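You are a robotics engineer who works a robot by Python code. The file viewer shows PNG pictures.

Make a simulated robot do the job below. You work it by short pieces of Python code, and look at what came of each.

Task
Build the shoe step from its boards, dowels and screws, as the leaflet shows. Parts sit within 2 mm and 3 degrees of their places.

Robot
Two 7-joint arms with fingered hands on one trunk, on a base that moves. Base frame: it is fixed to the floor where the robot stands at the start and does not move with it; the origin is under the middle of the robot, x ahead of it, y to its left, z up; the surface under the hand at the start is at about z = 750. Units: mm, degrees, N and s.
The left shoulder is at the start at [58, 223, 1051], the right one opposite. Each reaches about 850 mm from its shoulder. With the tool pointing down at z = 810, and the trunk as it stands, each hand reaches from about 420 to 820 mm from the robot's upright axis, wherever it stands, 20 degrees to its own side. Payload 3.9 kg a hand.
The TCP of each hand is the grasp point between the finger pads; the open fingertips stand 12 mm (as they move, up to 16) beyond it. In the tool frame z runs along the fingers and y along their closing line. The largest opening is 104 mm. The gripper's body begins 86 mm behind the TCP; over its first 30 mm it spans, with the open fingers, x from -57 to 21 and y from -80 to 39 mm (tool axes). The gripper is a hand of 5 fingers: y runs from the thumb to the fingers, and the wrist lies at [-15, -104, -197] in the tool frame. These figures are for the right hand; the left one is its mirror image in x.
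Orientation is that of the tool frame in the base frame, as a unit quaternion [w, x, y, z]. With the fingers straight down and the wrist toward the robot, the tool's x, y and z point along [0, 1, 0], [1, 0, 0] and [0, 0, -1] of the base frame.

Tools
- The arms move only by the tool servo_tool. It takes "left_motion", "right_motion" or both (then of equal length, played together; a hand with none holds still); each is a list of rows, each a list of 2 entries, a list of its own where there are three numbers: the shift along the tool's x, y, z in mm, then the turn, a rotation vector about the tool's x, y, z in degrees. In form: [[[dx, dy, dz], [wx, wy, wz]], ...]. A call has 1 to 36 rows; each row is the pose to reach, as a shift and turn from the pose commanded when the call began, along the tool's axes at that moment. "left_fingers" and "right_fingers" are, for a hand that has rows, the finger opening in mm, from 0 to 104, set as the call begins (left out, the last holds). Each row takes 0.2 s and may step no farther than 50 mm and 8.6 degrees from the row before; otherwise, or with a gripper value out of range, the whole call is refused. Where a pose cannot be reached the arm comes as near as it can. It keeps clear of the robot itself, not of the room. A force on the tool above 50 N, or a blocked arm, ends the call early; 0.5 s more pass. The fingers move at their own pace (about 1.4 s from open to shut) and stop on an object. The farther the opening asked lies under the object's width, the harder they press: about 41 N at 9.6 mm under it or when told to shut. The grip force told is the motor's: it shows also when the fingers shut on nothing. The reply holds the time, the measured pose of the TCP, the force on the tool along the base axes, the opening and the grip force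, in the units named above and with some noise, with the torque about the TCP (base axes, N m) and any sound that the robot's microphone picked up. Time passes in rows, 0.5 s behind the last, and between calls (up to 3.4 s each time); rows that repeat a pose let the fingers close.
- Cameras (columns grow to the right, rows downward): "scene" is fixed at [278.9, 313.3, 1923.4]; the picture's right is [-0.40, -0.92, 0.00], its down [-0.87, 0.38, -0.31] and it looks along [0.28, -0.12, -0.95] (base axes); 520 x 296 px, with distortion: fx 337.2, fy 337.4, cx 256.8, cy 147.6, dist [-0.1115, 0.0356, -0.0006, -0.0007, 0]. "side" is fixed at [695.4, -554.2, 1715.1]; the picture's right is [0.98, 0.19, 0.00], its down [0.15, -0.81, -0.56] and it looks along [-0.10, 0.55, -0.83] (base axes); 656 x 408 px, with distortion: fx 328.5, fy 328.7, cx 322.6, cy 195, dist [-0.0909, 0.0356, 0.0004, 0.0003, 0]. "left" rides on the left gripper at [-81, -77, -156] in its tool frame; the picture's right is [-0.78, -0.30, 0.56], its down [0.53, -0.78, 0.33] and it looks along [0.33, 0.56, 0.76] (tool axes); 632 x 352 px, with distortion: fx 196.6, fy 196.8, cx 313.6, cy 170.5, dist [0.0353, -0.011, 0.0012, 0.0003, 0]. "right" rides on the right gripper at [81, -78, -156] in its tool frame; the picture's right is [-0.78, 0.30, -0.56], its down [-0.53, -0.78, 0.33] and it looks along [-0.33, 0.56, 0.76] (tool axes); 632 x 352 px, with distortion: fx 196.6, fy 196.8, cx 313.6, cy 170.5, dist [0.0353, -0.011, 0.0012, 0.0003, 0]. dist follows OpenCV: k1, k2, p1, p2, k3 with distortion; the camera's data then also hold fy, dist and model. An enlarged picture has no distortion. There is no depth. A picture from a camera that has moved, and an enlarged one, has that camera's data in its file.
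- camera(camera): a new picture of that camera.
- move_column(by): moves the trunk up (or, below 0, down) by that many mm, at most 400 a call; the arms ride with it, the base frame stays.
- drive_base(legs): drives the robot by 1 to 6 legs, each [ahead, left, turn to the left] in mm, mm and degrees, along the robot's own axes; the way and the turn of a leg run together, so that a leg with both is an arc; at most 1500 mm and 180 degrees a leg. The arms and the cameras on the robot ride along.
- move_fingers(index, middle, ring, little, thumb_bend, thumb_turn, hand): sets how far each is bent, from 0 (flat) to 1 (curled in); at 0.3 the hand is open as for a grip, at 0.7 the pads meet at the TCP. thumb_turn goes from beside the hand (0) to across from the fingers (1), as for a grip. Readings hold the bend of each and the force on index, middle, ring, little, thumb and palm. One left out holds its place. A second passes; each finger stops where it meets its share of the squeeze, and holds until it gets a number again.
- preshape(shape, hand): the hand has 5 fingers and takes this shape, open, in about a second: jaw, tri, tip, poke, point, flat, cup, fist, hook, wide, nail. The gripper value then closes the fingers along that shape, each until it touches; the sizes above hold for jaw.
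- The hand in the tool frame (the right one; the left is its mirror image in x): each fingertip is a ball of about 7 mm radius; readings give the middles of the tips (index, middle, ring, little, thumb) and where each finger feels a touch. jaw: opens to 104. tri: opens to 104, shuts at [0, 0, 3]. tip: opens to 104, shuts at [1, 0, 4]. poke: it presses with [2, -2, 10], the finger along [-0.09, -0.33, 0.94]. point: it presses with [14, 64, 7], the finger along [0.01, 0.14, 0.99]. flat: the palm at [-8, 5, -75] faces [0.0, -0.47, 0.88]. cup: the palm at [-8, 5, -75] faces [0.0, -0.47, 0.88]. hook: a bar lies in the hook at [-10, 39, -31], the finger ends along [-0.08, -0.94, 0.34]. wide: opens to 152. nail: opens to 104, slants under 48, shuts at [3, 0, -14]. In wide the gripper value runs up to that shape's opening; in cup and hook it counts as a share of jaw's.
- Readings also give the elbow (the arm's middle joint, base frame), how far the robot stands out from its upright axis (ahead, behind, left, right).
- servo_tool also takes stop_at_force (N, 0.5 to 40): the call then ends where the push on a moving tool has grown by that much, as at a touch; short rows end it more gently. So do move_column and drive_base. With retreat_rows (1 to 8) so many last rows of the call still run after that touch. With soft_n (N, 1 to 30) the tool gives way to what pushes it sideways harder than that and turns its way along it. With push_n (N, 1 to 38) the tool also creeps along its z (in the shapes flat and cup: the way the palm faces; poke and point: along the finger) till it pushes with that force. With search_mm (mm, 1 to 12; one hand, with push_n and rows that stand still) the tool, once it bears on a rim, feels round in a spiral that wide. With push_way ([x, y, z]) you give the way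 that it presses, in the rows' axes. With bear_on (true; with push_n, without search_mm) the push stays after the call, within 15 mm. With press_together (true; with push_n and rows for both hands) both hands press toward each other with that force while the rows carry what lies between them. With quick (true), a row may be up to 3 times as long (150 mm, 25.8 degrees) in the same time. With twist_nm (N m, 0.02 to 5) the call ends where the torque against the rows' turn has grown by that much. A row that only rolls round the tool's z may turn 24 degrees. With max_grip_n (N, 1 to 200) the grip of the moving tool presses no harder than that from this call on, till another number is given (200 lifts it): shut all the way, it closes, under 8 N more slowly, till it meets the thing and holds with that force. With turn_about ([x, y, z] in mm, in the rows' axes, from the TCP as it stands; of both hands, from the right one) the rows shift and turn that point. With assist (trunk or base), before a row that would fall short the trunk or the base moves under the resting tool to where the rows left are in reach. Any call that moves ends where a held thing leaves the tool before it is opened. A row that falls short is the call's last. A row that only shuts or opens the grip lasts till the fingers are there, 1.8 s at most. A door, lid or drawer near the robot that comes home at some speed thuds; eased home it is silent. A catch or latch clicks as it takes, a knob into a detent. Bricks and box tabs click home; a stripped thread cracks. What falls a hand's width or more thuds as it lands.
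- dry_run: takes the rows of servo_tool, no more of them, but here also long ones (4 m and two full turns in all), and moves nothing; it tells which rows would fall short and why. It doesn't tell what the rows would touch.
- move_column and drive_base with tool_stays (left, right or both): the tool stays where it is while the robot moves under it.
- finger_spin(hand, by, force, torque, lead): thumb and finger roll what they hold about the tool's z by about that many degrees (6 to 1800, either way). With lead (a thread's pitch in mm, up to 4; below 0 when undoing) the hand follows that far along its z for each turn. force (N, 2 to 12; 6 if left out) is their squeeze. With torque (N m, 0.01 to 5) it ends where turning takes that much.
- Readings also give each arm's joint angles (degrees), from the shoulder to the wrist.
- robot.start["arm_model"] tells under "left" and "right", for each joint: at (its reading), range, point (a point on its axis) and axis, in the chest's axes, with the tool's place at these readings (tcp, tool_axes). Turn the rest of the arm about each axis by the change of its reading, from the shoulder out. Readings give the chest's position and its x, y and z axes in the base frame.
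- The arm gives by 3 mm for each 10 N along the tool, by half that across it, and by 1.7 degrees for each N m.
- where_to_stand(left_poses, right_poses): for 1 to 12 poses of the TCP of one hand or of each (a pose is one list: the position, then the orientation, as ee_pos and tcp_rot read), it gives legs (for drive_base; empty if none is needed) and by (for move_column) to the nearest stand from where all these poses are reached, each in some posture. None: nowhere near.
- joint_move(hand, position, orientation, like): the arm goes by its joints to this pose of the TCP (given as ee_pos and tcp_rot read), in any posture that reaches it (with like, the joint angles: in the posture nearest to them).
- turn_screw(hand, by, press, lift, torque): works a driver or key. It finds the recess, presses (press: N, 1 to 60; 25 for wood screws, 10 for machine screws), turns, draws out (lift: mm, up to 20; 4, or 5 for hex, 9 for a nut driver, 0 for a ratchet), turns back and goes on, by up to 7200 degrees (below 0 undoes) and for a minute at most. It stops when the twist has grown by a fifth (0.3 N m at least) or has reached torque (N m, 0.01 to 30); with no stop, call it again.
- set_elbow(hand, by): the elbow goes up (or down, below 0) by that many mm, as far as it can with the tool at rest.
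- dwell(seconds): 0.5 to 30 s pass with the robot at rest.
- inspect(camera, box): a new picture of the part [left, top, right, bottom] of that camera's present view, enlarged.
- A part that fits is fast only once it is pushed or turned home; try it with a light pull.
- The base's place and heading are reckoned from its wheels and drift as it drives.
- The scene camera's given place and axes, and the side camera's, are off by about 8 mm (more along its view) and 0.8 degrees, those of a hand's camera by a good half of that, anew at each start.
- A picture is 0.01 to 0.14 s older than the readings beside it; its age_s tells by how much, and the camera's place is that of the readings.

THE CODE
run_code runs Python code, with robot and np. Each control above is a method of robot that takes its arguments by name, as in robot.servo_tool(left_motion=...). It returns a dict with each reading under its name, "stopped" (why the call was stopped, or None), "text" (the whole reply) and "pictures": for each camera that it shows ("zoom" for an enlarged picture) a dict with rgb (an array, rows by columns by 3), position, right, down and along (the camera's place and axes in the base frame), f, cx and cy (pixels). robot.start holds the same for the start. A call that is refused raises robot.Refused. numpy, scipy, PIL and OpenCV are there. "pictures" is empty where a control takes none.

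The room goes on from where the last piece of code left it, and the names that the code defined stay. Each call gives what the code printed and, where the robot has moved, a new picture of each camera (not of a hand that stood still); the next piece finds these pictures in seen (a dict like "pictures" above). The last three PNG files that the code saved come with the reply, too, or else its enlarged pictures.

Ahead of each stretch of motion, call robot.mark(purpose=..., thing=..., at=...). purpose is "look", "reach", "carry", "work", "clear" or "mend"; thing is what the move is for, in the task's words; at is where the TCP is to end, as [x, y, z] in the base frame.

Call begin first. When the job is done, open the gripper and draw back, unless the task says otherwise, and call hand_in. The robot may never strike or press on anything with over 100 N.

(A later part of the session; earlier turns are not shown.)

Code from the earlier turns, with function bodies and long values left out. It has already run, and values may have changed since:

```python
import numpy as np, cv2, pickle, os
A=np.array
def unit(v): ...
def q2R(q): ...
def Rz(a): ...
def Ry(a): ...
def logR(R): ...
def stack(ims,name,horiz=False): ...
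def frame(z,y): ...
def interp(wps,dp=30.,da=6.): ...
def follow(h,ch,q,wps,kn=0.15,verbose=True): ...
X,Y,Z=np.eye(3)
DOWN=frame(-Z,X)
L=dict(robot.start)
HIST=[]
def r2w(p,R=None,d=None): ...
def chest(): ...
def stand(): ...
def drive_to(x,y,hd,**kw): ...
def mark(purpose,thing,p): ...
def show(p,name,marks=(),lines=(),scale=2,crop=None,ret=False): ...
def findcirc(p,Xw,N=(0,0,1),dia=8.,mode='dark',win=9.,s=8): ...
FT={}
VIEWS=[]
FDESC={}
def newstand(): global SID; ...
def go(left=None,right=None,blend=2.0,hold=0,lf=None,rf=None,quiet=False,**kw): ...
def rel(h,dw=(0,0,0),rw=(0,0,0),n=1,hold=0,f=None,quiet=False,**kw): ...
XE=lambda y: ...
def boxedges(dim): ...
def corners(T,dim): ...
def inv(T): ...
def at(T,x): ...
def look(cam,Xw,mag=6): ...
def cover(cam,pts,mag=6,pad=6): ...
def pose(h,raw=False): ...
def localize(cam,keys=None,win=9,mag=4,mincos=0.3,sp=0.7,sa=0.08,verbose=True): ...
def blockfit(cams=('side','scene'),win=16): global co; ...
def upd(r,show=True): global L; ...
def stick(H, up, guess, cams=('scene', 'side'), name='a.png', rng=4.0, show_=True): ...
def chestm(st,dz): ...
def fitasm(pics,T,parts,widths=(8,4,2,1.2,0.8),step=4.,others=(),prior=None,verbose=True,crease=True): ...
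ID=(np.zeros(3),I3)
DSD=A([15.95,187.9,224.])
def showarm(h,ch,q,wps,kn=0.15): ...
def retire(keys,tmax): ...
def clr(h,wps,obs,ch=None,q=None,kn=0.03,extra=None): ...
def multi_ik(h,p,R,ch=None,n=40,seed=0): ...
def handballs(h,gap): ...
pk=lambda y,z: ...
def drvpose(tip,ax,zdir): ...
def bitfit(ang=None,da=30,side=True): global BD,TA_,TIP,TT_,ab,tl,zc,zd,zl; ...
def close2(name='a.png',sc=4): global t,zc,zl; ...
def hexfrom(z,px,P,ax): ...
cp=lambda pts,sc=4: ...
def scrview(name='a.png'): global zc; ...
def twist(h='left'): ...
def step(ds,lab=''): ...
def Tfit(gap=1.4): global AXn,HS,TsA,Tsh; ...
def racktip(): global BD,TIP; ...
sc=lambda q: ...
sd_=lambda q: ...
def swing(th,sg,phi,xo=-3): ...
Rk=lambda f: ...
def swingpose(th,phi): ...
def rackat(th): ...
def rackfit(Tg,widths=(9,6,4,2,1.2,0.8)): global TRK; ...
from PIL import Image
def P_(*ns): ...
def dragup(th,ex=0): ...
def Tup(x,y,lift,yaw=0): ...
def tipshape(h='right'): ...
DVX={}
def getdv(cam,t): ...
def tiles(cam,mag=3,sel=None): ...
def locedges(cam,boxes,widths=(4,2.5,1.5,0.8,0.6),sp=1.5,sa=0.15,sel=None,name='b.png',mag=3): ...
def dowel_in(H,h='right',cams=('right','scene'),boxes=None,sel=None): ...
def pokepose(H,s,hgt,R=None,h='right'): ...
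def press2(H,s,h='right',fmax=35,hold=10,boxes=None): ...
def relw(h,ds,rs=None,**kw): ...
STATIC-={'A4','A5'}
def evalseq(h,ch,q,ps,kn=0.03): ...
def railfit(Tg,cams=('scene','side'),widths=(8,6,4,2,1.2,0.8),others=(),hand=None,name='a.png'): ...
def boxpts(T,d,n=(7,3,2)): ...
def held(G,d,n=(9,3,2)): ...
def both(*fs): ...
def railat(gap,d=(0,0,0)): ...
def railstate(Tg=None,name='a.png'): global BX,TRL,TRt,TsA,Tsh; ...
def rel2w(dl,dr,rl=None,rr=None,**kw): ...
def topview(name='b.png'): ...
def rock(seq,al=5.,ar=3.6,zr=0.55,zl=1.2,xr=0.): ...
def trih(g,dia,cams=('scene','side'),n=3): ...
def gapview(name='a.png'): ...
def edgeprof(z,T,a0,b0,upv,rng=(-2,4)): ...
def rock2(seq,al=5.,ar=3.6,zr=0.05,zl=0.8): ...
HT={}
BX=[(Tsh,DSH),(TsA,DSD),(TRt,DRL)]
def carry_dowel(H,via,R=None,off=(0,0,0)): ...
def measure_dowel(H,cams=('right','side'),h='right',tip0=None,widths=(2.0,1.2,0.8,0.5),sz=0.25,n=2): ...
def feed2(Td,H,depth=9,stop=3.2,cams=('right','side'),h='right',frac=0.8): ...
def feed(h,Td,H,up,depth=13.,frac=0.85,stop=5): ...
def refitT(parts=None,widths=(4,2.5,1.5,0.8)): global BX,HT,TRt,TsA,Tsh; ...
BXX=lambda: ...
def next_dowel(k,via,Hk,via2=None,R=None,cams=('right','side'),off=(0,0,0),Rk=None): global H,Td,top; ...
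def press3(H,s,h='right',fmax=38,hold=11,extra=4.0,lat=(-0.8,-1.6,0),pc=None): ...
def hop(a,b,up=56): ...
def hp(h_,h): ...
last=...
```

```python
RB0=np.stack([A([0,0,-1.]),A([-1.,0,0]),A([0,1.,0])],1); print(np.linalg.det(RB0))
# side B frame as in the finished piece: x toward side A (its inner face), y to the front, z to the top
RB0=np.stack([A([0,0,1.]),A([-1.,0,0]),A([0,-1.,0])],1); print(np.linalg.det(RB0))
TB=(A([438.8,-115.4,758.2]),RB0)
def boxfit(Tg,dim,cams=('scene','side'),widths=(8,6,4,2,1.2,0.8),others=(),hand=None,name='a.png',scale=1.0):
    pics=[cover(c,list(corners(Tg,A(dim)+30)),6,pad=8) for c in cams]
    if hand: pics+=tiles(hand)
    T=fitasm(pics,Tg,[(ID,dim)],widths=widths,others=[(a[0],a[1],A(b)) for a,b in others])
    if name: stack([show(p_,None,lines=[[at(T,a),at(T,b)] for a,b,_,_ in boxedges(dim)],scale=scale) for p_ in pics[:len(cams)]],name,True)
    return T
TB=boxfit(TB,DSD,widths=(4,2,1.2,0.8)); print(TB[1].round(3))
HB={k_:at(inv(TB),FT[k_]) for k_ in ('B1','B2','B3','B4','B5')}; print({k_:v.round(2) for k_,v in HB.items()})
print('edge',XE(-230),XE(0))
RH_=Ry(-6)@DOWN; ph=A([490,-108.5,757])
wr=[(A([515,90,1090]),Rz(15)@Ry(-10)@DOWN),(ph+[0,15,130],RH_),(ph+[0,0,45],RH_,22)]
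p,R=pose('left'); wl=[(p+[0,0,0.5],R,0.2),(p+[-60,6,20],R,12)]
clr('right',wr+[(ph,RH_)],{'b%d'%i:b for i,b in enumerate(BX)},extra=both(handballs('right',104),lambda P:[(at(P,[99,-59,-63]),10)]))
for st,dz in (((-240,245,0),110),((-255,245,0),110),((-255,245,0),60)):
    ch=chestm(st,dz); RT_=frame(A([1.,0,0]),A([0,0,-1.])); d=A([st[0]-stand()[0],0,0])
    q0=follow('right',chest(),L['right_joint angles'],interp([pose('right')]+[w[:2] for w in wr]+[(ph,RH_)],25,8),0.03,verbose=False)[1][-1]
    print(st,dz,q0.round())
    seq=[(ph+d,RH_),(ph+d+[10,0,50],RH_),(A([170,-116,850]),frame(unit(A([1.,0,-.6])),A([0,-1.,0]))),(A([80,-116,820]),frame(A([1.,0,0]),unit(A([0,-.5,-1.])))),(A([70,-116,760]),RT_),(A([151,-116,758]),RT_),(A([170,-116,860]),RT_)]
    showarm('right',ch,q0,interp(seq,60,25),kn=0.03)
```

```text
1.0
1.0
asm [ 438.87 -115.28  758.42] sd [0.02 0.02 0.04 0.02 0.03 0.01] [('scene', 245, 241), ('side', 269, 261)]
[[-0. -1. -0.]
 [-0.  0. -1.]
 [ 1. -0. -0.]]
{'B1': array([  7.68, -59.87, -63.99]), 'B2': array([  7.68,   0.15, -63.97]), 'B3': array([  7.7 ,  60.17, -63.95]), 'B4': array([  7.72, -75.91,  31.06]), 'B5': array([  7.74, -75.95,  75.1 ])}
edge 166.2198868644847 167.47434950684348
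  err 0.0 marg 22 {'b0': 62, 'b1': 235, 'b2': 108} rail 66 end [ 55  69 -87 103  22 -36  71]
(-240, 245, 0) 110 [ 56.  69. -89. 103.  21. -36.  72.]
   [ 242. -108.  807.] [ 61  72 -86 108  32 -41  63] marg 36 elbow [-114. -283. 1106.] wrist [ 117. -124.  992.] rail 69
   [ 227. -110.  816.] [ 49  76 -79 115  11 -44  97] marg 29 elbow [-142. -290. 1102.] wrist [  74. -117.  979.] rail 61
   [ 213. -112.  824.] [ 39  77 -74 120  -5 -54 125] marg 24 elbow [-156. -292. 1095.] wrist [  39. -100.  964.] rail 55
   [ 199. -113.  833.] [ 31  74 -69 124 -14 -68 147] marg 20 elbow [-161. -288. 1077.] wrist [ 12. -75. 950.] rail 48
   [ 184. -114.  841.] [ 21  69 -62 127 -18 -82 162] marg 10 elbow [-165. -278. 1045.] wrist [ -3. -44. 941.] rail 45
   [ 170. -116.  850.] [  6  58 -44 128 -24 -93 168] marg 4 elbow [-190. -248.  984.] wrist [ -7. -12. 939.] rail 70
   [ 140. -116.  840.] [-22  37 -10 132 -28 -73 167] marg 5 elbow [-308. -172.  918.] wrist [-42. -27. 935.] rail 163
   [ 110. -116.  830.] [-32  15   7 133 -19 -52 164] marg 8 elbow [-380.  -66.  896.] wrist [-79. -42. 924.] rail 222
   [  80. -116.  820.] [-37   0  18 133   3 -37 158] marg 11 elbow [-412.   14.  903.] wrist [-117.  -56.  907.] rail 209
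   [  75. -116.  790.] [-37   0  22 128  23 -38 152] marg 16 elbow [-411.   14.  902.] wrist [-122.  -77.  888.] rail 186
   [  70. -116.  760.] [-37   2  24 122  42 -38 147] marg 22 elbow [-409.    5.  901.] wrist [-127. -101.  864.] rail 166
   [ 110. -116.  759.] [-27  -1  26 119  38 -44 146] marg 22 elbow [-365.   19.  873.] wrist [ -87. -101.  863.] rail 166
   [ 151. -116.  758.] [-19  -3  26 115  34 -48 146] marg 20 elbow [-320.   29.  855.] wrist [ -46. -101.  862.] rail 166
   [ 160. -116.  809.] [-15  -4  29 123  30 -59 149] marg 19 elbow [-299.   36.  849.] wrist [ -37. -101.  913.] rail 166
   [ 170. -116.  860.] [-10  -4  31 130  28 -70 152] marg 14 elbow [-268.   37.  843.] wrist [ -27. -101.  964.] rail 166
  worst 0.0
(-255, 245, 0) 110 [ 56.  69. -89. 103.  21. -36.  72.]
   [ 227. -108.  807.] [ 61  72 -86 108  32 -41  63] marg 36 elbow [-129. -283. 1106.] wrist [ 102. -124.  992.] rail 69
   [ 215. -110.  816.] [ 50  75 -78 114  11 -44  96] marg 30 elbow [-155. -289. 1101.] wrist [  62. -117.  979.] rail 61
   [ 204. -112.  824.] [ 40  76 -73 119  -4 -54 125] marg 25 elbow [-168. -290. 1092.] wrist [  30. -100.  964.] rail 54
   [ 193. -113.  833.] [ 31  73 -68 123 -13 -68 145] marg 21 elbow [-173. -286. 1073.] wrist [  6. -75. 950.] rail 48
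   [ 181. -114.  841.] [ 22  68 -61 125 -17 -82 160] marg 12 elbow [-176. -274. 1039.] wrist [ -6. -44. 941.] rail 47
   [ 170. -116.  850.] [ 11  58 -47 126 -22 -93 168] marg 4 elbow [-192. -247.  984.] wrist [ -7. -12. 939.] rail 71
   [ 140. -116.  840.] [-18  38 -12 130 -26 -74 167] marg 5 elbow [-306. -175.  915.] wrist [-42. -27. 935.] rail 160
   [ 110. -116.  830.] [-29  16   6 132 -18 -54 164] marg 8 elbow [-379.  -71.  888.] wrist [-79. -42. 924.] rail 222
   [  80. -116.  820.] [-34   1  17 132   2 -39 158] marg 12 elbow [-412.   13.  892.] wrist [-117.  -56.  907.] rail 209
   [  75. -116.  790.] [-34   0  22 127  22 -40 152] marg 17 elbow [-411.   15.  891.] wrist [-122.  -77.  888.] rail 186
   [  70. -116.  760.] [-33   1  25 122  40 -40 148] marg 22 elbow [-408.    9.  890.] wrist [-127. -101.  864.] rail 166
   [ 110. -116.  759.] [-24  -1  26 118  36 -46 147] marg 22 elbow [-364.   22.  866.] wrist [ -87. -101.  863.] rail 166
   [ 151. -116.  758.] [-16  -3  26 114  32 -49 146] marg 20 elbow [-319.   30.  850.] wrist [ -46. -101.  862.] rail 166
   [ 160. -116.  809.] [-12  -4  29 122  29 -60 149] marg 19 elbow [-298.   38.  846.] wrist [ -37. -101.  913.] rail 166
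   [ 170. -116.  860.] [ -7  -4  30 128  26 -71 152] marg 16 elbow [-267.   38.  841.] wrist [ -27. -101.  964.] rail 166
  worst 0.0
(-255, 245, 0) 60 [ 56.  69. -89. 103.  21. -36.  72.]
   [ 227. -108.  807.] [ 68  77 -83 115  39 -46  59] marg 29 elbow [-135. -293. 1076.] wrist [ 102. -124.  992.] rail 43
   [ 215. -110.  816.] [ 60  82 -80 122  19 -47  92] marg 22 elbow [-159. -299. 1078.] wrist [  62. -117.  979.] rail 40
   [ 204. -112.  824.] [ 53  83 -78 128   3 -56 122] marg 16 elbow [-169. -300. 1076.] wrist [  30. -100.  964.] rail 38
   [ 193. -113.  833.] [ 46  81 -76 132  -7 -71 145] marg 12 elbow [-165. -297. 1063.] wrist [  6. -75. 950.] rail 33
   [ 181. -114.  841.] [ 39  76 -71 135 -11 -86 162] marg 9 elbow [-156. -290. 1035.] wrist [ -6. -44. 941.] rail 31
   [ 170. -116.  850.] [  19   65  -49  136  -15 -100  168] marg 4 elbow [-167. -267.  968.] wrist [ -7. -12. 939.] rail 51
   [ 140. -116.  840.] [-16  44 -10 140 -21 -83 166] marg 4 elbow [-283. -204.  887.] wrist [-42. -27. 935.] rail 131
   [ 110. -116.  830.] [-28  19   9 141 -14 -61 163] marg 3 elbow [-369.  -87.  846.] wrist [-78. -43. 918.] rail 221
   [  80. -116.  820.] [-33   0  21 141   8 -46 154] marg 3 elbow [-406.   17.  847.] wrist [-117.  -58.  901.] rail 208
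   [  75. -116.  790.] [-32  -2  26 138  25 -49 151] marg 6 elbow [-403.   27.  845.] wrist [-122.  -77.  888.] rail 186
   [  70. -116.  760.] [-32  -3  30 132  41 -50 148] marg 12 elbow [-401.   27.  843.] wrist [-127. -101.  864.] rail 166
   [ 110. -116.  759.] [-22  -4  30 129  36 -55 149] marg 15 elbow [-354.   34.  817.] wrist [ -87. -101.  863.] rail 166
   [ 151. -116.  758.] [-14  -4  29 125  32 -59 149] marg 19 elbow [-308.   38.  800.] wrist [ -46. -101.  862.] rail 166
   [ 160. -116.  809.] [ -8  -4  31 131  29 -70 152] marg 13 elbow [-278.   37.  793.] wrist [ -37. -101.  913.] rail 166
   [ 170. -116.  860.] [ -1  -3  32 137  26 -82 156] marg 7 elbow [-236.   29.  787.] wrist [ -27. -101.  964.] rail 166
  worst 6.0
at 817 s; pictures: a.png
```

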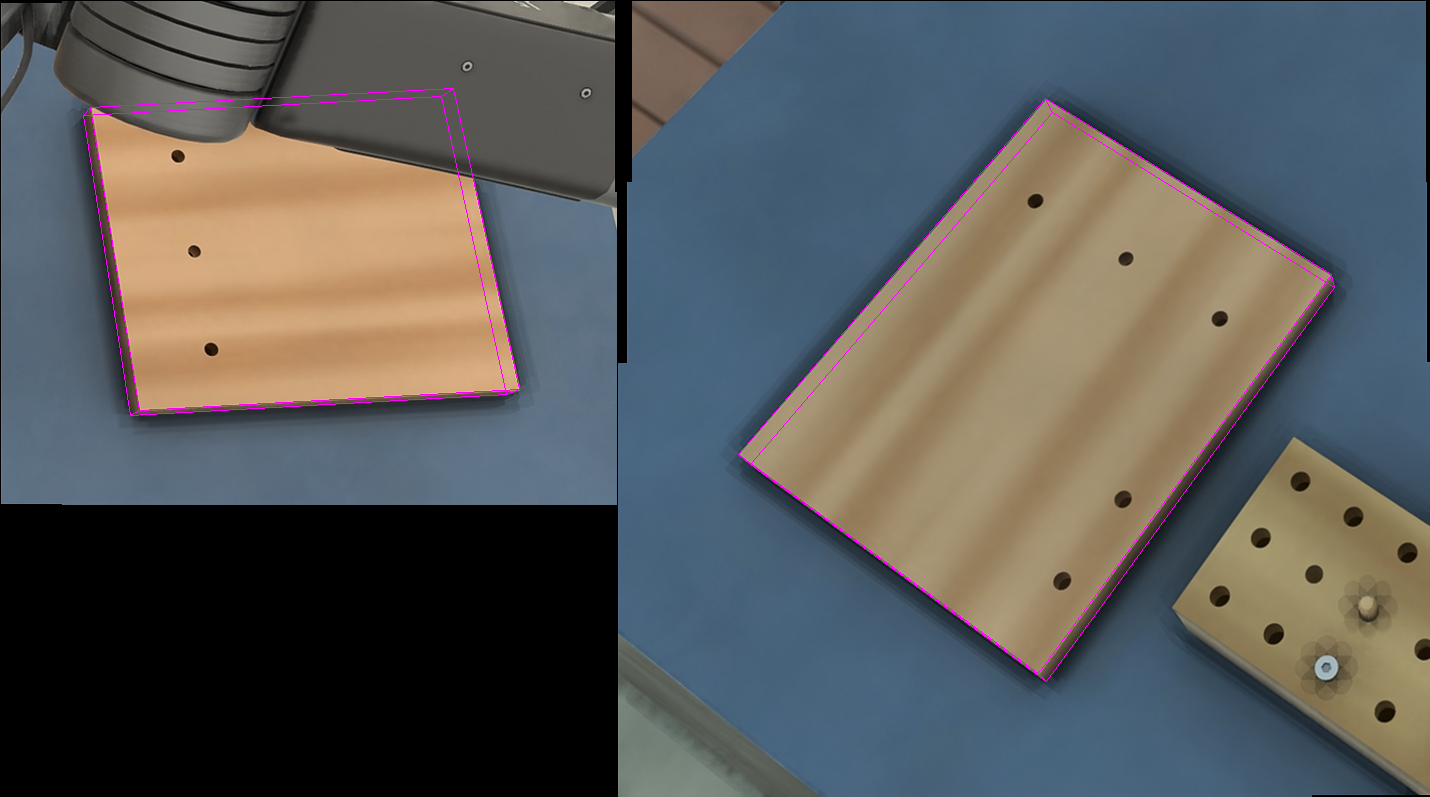

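```python
ph=A([490,-128,757])
mark('reach','right side',ph)
r=upd(robot.move_fingers(index=.3,middle=.3,ring=.3,little=.3,thumb_bend=.05,thumb_turn=.2,hand='right'),False)
wr=[(A([515,90,1090]),Rz(15)@Ry(-10)@DOWN),(ph+[0,15,130],RH_),(ph+[0,0,40],RH_,22)]
p,R=pose('left'); wl=[(p+[0,0,0.5],R,0.1),(p+[-70,8,20],R,10)]
r=go(left=wl,right=wr,lf=104,hold=2)
print(L['right_fingertips'],L['left_finger forces'])
localize('right',keys=['B1','B2','B3','B4','B5','S1','S2','S3'])
print(at(pose('right'),L['right_fingertips']).round(1)); refitT()
```

```text
t=823.7 stopped=None | left joints allow a turn about the tool's z of: [150.0, -220.0] | right joints allow a turn about the tool's z of: [140.0, -10.0] | stops so far: 1, the hardest at 52 N
  L [459.3 405.1 909.6] z [ 1.   -0.01 -0.  ] y [-0.01 -1.   -0.03] F [ 0.2 -0.9 -0.2] M [-0.01 -0.03  0.  ] gap 95.5 grip 0.1 q [ 42  66 -86 124 -75 -35  36]
  R [ 491.2 -128.8  797.1] z [ 0.1  -0.01 -0.99] y [0.99 0.   0.1 ] F [-1.2  0.1  0.3] M [-0.06  0.01  0.02] gap 122.0 grip 0.2 q [ 68  74 -96 106  30 -35  66]
[[6.6, 58.3, 3.1], [-11.6, 33.5, -10.4], [-26.7, 23.0, -18.1], [-48.8, 8.9, -29.5], [46.5, -71.7, -12.0]] [0.1, 0.1, 0.0, 0.0, 0.0, 0.1]
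  loc right ['S1', 'S2', 'S3'] dv [-0.2  -1.01  0.16  0.03 -0.04  0.02] rms 0.05 max 0.06
[[ 550.3 -121.3  800.2]
 [ 524.3 -139.5  811.1]
 [ 513.1 -154.6  817.8]
 [ 497.9 -176.7  827.7]
 [ 419.3  -81.7  801.5]]
asm [459.7  278.53 918.08] sd [0.01 0.01 0.03 0.   0.01 0.01] [('scene', 478, 451), ('side', 534, 416)]
  T moved [-0.02  0.09  0.05] [-0.02  0.   -0.02]
at 825 s; pictures: scene, right, left, side, 3643_zoom.png, 3644_zoom.png, 3645_zoom.png
```

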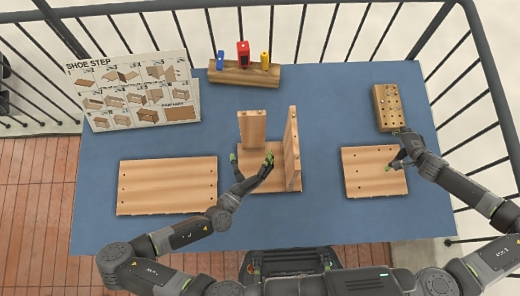

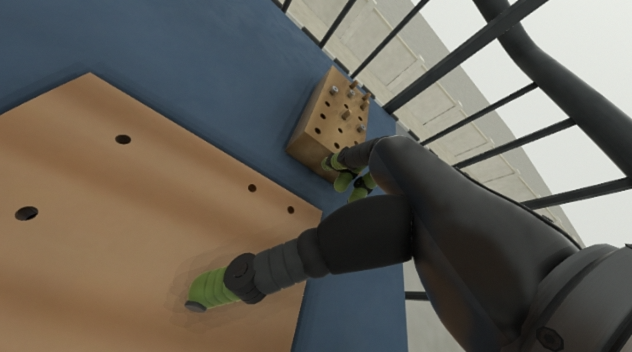

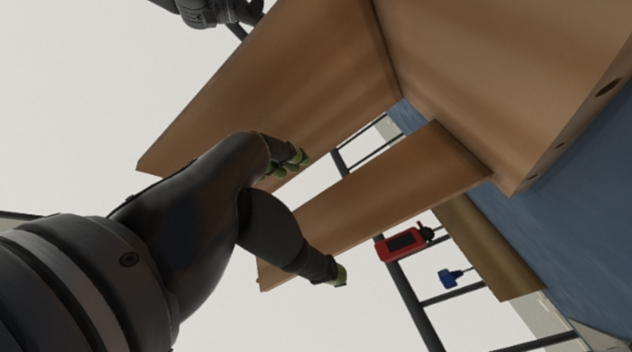

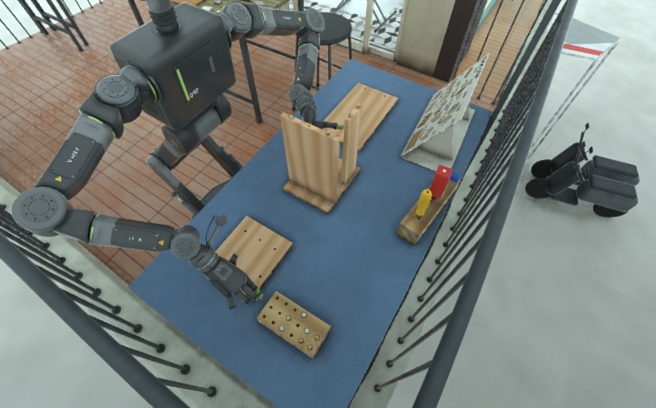

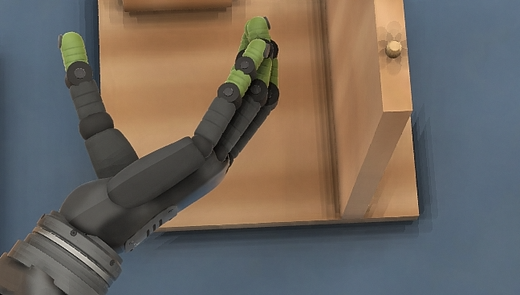

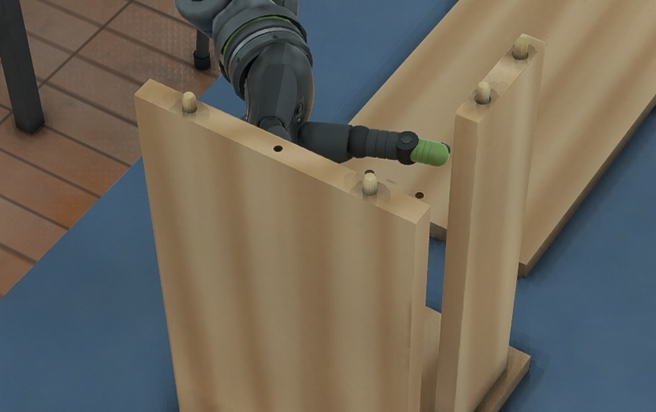

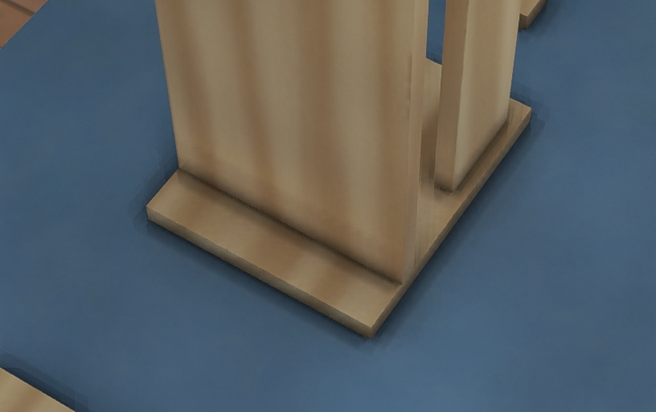

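```python
for k_ in ('B1','B2','B3','B4','B5'): STATIC.discard(k_)
retire(['B1','B2','B3','B4','B5'],818)
TB_old=TB
TB=boxfit((TB[0]+[-5,68,0],TB[1]),DSD,widths=(25,16,10,6,4,2,1.2,0.8)); print((TB[0]-TB_old[0]).round(1),logR(TB[1]@TB_old[1].T).round(2))
blockfit(); print(HIST[-1]['text'][:1500]); print(L['right_bend'])
```

```text
asm [424.17 -40.87 759.75] sd [0.03 0.01 0.04 0.02 0.04 0.01] [('scene', 238, 126), ('side', 160, 88)]
[-14.7  74.4   1.3] [ 3.54  0.01 -0.13]
block ['S1', 'S2', 'S3'] moved [-0.34 -0.32  0.  ] 0.15
time_s: 823.7
left_ee_pos: [576.3, 211.8, 910.6]
left_tcp_rot: [0.125, 0.694, -0.144, 0.695]
left_wrist_force: [-0.1, -0.9, -0.2]
left_mean force: [0.11, -0.11, 0.05]
left_moment: [-0.02, -0.02, 0.0]
left_finger_gap: 95.5
left_grasp_force: 0.1
left_shape: jaw
left_bend: [0.31, 0.3, 0.3, 0.3, 0.35, 0.97]
left_finger forces: [0.1, 0.1, 0.0, 0.0, 0.0, 0.1]
left_fingertips: [[-6.4, 58.4, 2.0], [10.6, 58.6, 4.0], [27.2, 59.2, 0.4], [43.3, 57.6, -19.3], [0.5, -59.2, 1.4]]
left_joint angles: [41.7, 65.8, -85.7, 124.5, -74.7, -34.7, 36.5]
left_elbow: [404.6, 657.4, 1050.5]
right_ee_pos: [412.3, -297.5, 796.6]
right_tcp_rot: [0.044, 0.823, 0.565, 0.028]
right_wrist_force: [-1.1, 0.5, 0.3]
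right_mean force: [0.06, 0.03, -0.03]
right_moment: [-0.05, 0.03, 0.02]
right_finger_gap: 122.0
right_grasp_force: 0.2
right_shape: fingers
right_bend: [0.3, 0.57, 0.68, 0.73, 0.16, 0.68]
right_finger forces: [0.1, 0.0, 0.0, 0.0, 0.0, 0.0]
right_fingertips: [[6.6, 58.3, 3.1], [-11.6, 33.5, -10.4], [-26.7, 23.0, -18.1], [-48.8, 8.9, -29.5], [46.5, -71.7, -12.0]]
right_joint angles: [68.0, 73.6, -96.1, 105.9, 29.7, -35.3, 66.4]
right_elbow: [26.3, -318.3, 1120.3]
left joints allow a turn about the tool's z of: [150.0, -220.0]
right joints allow a turn about the tool's z of: [140.0, -10.0]
trunk travel left (down, up): [-285.0, 106.0]
robot x, y, heading: [105.2, 222.9, -21.5]
stands out: [547.0, 377.0, 580.0, 599.0]
chest position: [89.5, 232.2, 1171.5]
chest axes: [[0.9294, -0.3666, -0.0432], [0.3669,
[0.3, 0.57, 0.68, 0.73, 0.16, 0.68]
at 830 s; pictures: a.png
```

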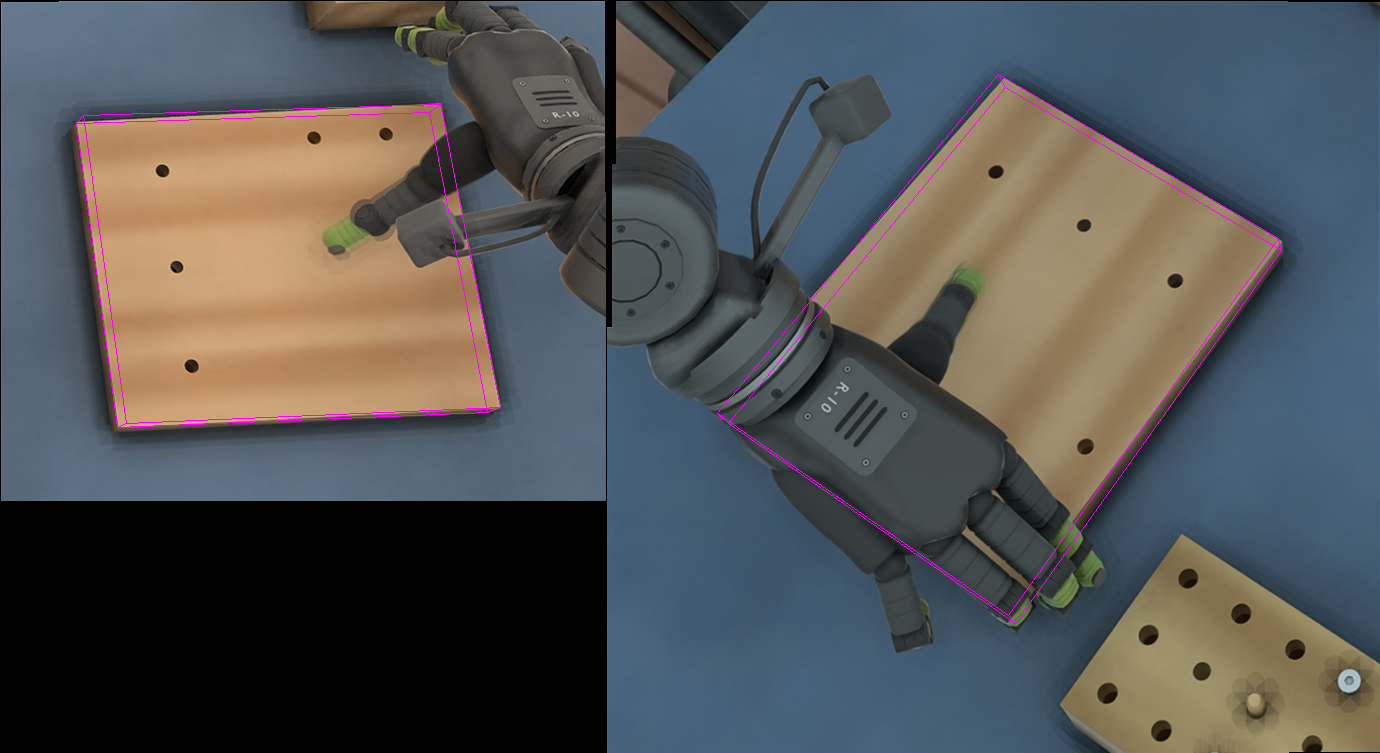

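```python
def holefit(Tg,holes,dias,cams=('scene','side'),win=12,N=None):
    src=[];dst=[]
    for c in cams:
        for k_,l in holes.items():
            g=at(Tg,l); f=findcirc(look(c,g,6),g,N=Z if N is None else N,dia=dias.get(k_,8.1),win=win)
            if f is not None and f[3]<0.15: src.append(g); dst.append(f[1])
    src,dst=A(src),A(dst); a,b=src-src.mean(0),dst-dst.mean(0)
    th=np.degrees(np.arctan2((a[:,0]*b[:,1]-a[:,1]*b[:,0]).sum(),(a[:,:2]*b[:,:2]).sum())); Q=Rz(th)
    T=(dst.mean(0)+Q@(Tg[0]-src.mean(0)),Q@Tg[1]); print('  holes',len(src),'rms %.2f'%np.sqrt(((b-a@Q.T)**2).sum(1).mean()),T[0].round(2),'turned %.2f'%th); return T
TB=holefit((A([TB[0][0],TB[0][1],758.4]),TB_old[1]),HB,{'B2':7.5})
r=robot.camera(camera='right'); print({k_:r.get(k_) for k_ in ('time_s','right_bend','right_fingertips')})
Image.fromarray(r['pictures']['right']['rgb']).resize((1264,704)).save('a.png')
```

```text
holes 9 rms 0.11 [423.48 -38.52 758.4 ] turned -0.08
{'time_s': None, 'right_bend': None, 'right_fingertips': None}
at 834 s; pictures: a.png
```

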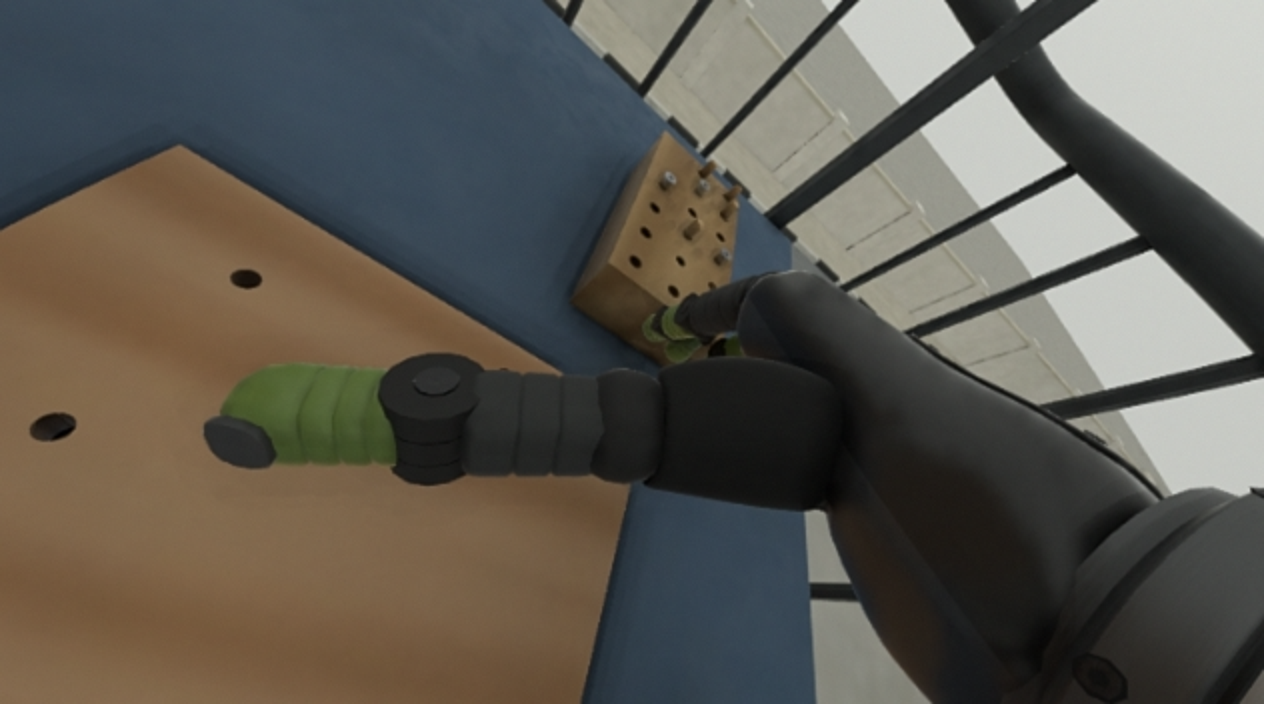

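```python
ph=A([474,-31.5,757]); mark('reach','right side',ph)
r=go(right=[(ph+[0,0,36],RH_,25)],hold=1)
print(L['right_bend'],L['right_fingertips'])
for k_ in HB: FT['n'+k_]=at(TB,HB[k_]); FDESC['n'+k_]=('dark',7.5 if k_=='B2' else 8.1,(0,0,1))
nB=['n'+k_ for k_ in HB]
TB=holefit(TB,HB,{'B2':7.5})
n0=len(VIEWS); localize('right',keys=nB+['S1','S2','S3']); DVX[('right',L['time_s'])]=VIEWS[-1]['dv']; del VIEWS[n0:]
print(at(pose('right'),L['right_fingertips']).round(1))
```

```text
t=836.0 stopped=None | right joints allow a turn about the tool's z of: [120.0, -40.0] | stops so far: 1, the hardest at 52 N
  R [473.9 -30.3 792.5] z [ 0.1   0.01 -0.99] y [ 0.99 -0.01  0.1 ] F [-0.1 -0.3  0.2] M [-0.02  0.02 -0.01] gap 146.7 grip 0.1 q [ 64  65 -94 116  19 -51  80]
[0.3, 0.31, 0.42, 0.44, 0.07, 0.19] [[6.6, 58.3, 3.1], [-11.1, 58.5, 3.6], [-26.9, 45.0, -2.5], [-43.0, 43.3, -14.2], [98.9, -57.1, -62.0]]
  holes 5 rms 0.13 [423.47 -38.48 758.4 ] turned -0.08
  loc right ['nB2', 'S1', 'S2'] dv [ 1.82  0.07 -0.02  0.05 -0.   -0.1 ] rms 0.05 max 0.07
[[532.7 -25.5 796.7]
 [532.9 -43.2 796.1]
 [518.7 -58.9 800.7]
 [515.7 -75.1 812.1]
 [411.6  67.2 849.8]]
at 838 s; pictures: scene, right, side, 3683_zoom.png, 3684_zoom.png, 3685_zoom.png
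```

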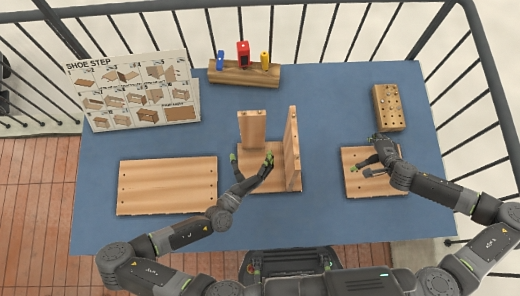

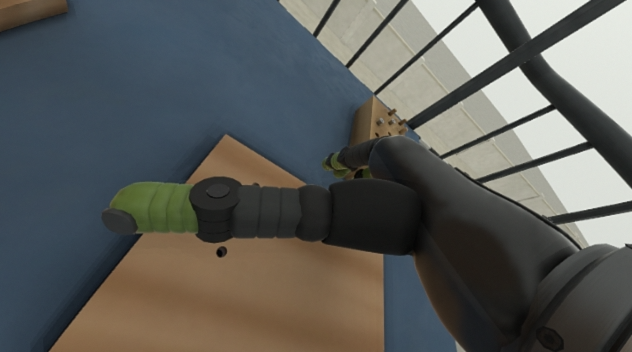

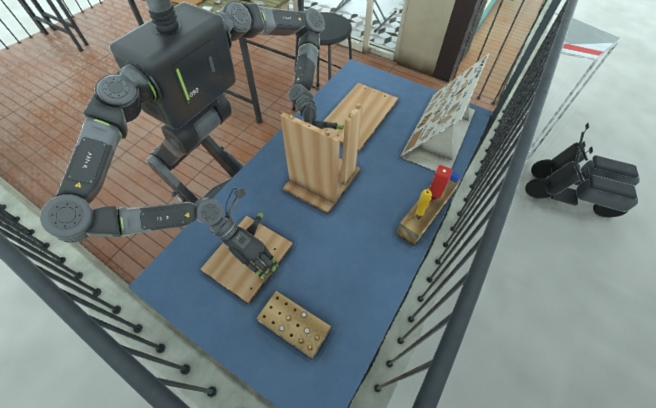

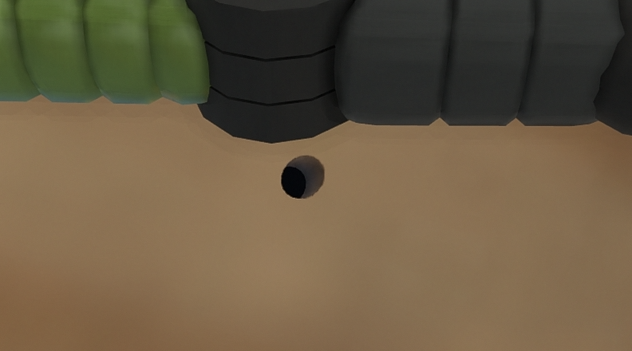

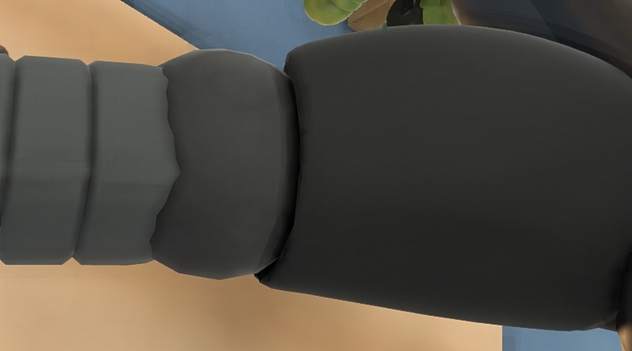

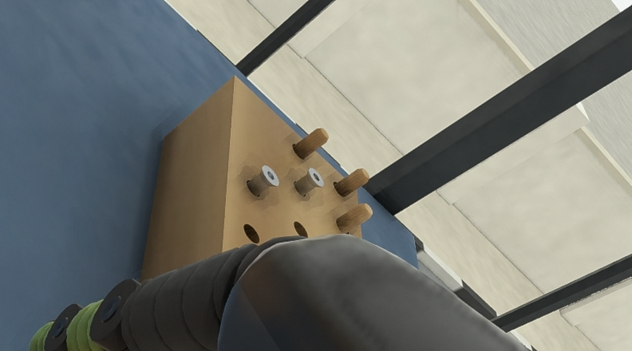

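```python
r=upd(robot.move_fingers(ring=.28,little=.3,hand='right'),False); print(L['right_bend'],L['right_fingertips'])
tips=at(pose('right'),L['right_fingertips']); print(tips.round(1))
if tips[2][0]>526:
    r=rel('right',[0.5,-1.5,-36],n=5,hold=1)
    print(at(pose('right'),L['right_fingertips']).round(1),L['right_finger forces'])
    TB=holefit(TB,HB,{'B2':7.5})
```

```text
[0.3, 0.3, 0.38, 0.3, 0.07, 0.19] [[6.6, 58.3, 3.1], [-10.9, 59.0, 4.6], [-26.9, 49.8, -0.8], [-44.6, 56.6, -18.8], [98.5, -56.5, -62.7]]
[[532.3 -24.2 795.7]
 [533.  -41.7 794.2]
 [523.2 -57.7 798.5]
 [527.9 -75.5 817. ]
 [411.9  68.2 849.6]]
at 841 s; pictures: scene, side
```

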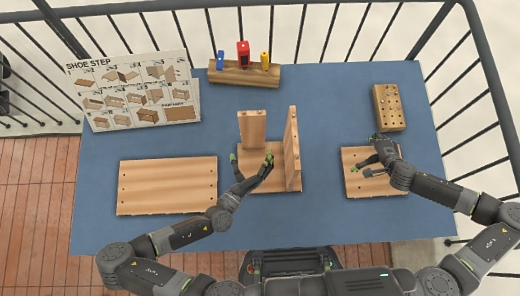

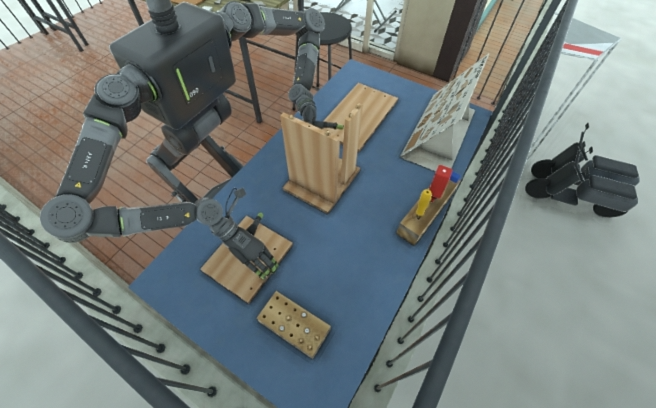

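```python
r=relw('right',[(3,0,-6),(6,-1,-13),(6,-1.5,-21),(6,-1.5,-28),(6,-1.5,-33),(6,-1.5,-35),(6,-1.5,-35)])
print(L['right_bend'],at(pose('right'),L['right_fingertips']).round(1),L['right_finger forces'])
TB=holefit(TB,HB,{'B2':7.5})
```

```text
t=844.8 stopped=None | right joints allow a turn about the tool's z of: [130.0, -50.0] | stops so far: 1, the hardest at 52 N
  R [479.2 -34.1 758.2] z [ 0.11  0.01 -0.99] y [ 0.99 -0.01  0.11] F [ 0.8 -0.5  0. ] M [ 0.01 -0.02  0.  ] gap 147.1 grip 0.1 q [ 60  62 -94 110  15 -48  82]
[0.3, 0.3, 0.37, 0.3, 0.06, 0.19] [[537.5 -27.8 761.3]
 [538.3 -45.3 759.8]
 [529.5 -61.3 764. ]
 [533.3 -79.1 782.7]
 [416.9  64.5 815.1]] [0.0, 0.0, 0.0, 0.0, 0.1, 0.1]
  holes 5 rms 0.13 [423.52 -38.55 758.4 ] turned 0.02
at 846 s; pictures: scene, right, side, 3699_zoom.png, 3700_zoom.png, 3701_zoom.png
```

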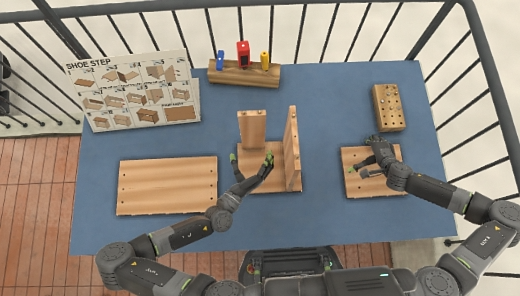

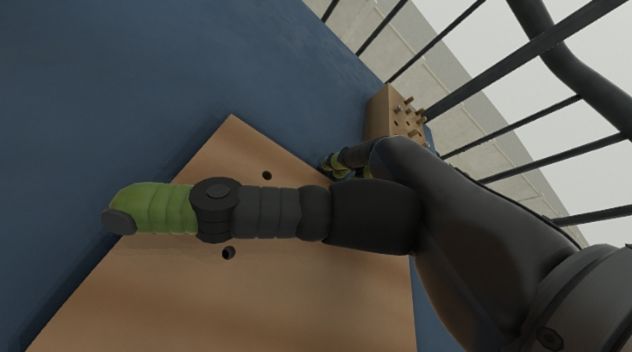

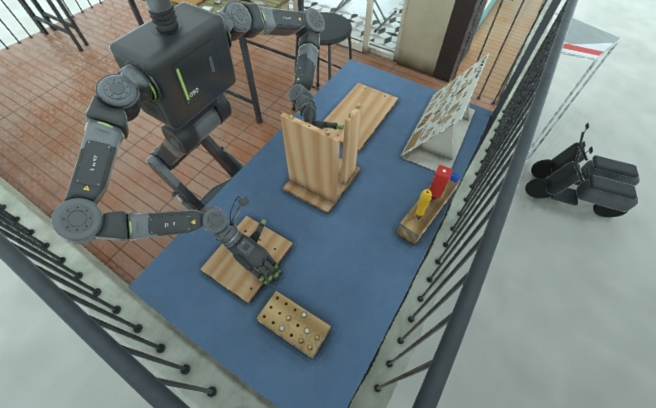

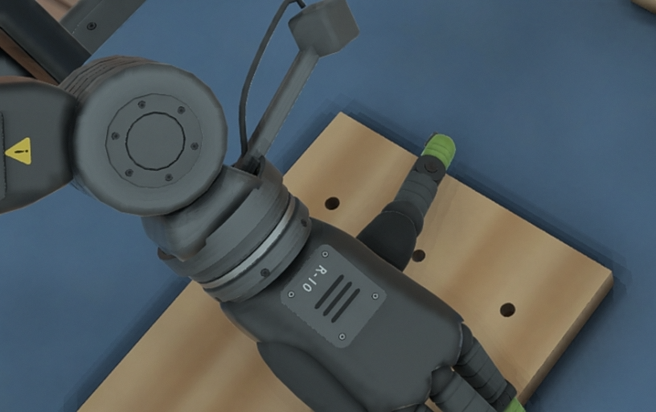

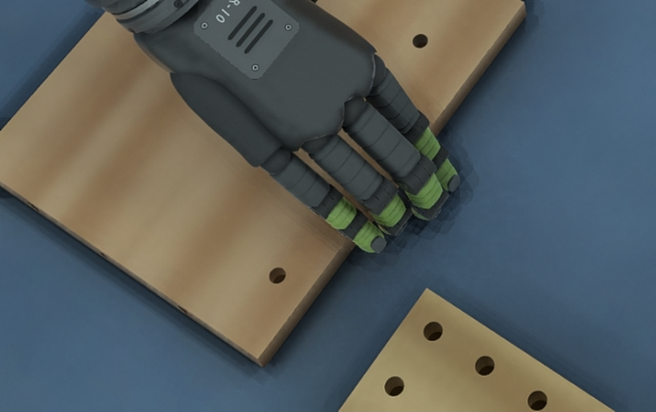

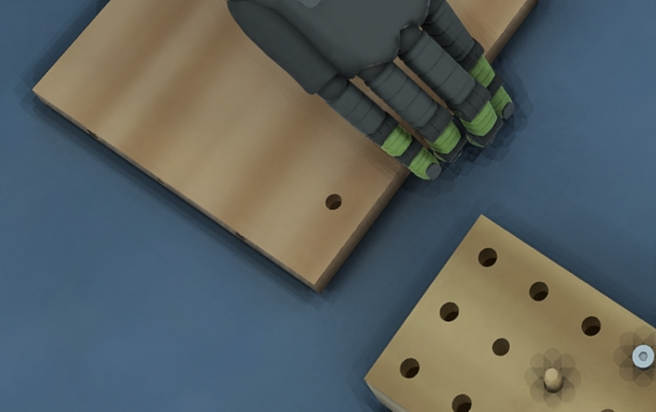

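```python
r=upd(robot.move_fingers(index=.365,middle=.37,ring=.365,hand='right'),False)
print(L['right_bend'],at(pose('right'),L['right_fingertips']).round(1),L['right_finger forces'])
TB=holefit(TB,HB,{'B2':7.5})
```

```text
[0.34, 0.37, 0.37, 0.3, 0.06, 0.19] [[530.3 -28.7 758.3]
 [528.9 -45.5 759.8]
 [530.3 -62.  763.3]
 [533.1 -79.3 782.8]
 [416.8  64.3 815.2]] [0.0, 0.0, 0.0, 0.0, 0.1, 0.0]
  holes 5 rms 0.16 [423.5  -38.55 758.4 ] turned 0.01
at 851 s; pictures: scene, right, side, 3712_zoom.png, 3713_zoom.png, 3714_zoom.png
```

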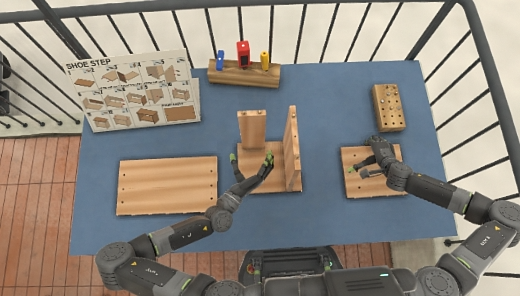

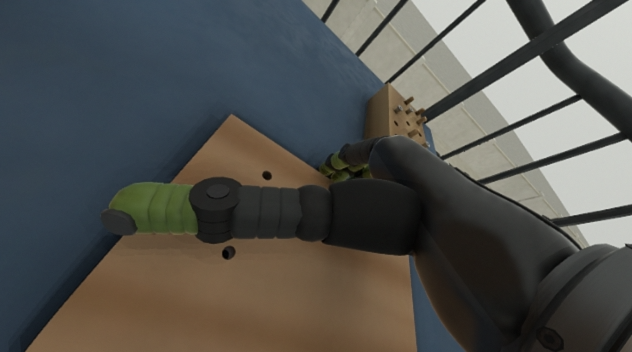

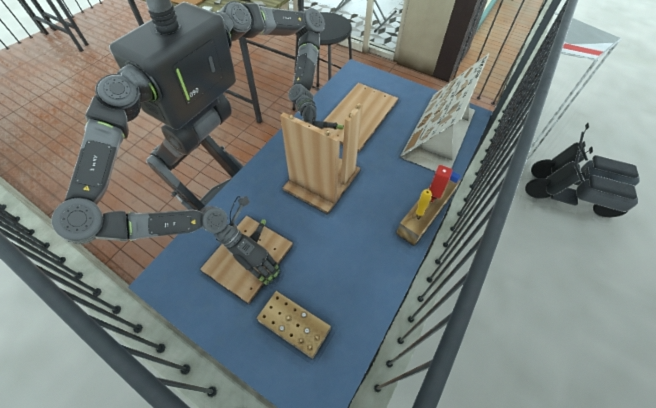

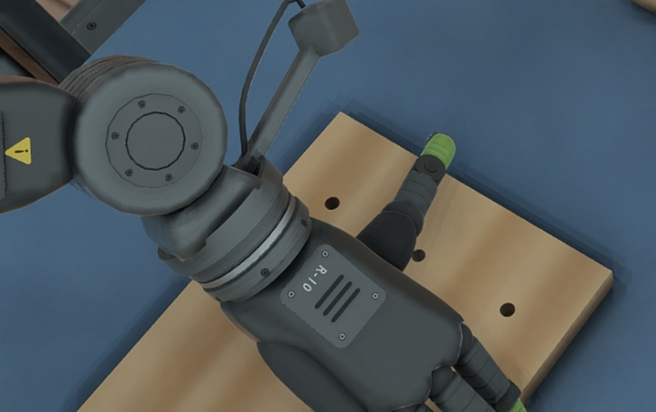

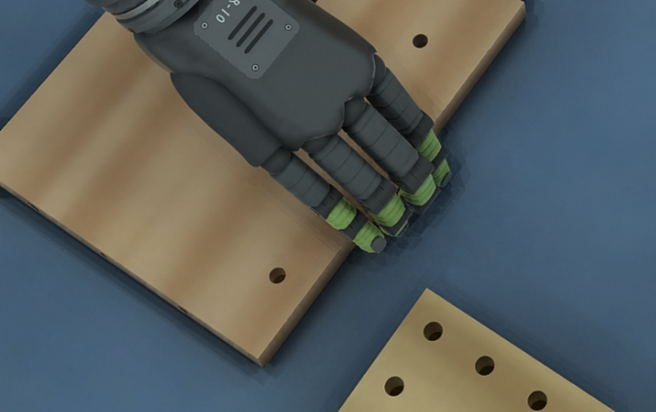

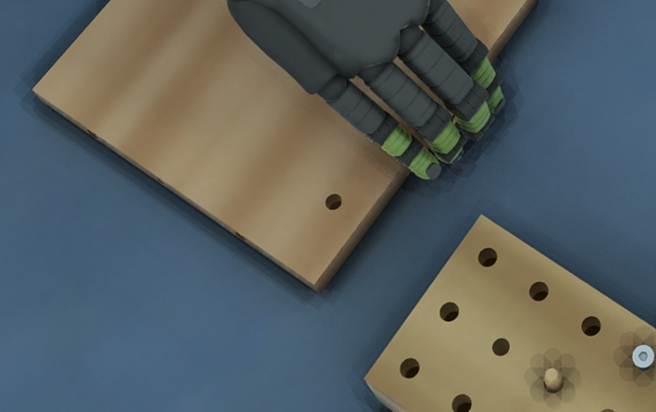

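```python
st=stand(); p,R=pose('right'); mark('work','right side',p-[237,0,0])
r=drive_to(st[0]-237,st[1],st[2]); newstand()
TB=holefit((TB[0]-[231,0,0],TB[1]),HB,{'B2':7.5},win=20)
print(at(pose('right'),L['right_fingertips']).round(1))
print(A(list(corners(TB,DSD))).round(1).tolist())
```

```text
t=861.0 stopped=None | stops so far: 1, the hardest at 52 N
  L [224.5 404.7 909.4] z [ 1.   -0.01 -0.01] y [-0.01 -1.   -0.03] F [-0.4  0.   0.3] M [-0.01  0.02  0.02] gap 95.5 grip 0.1 q [ 42  66 -86 124 -75 -35  37]
  R [244.5 -33.  758.5] z [ 0.11  0.01 -0.99] y [ 0.99 -0.01  0.11] F [ 2.2 -0.2  0.3] M [-0.02 -0.02 -0.05] gap 142.2 grip 0.7 q [ 60  62 -94 110  15 -48  82]
stand [-220.44  243.8     0.07]
  holes 4 rms 0.09 [193.82 -29.16 758.4 ] turned -5.89
[[296.7 -26.  759.8]
 [295.  -45.3 761.2]
 [296.2 -61.5 764. ]
 [298.3 -78.2 783. ]
 [182.4  65.8 815.3]]
[[299.1, 72.3, 750.5], [275.4, -150.4, 750.4], [112.2, 92.1, 750.5], [88.6, -130.6, 750.3], [299.1, 72.3, 766.5], [275.4, -150.5, 766.3], [112.2, 92.1, 766.4], [88.6, -130.6, 766.3]]
at 863 s; pictures: scene, right, left, side, 3726_zoom.png, 3727_zoom.png, 3728_zoom.png
```

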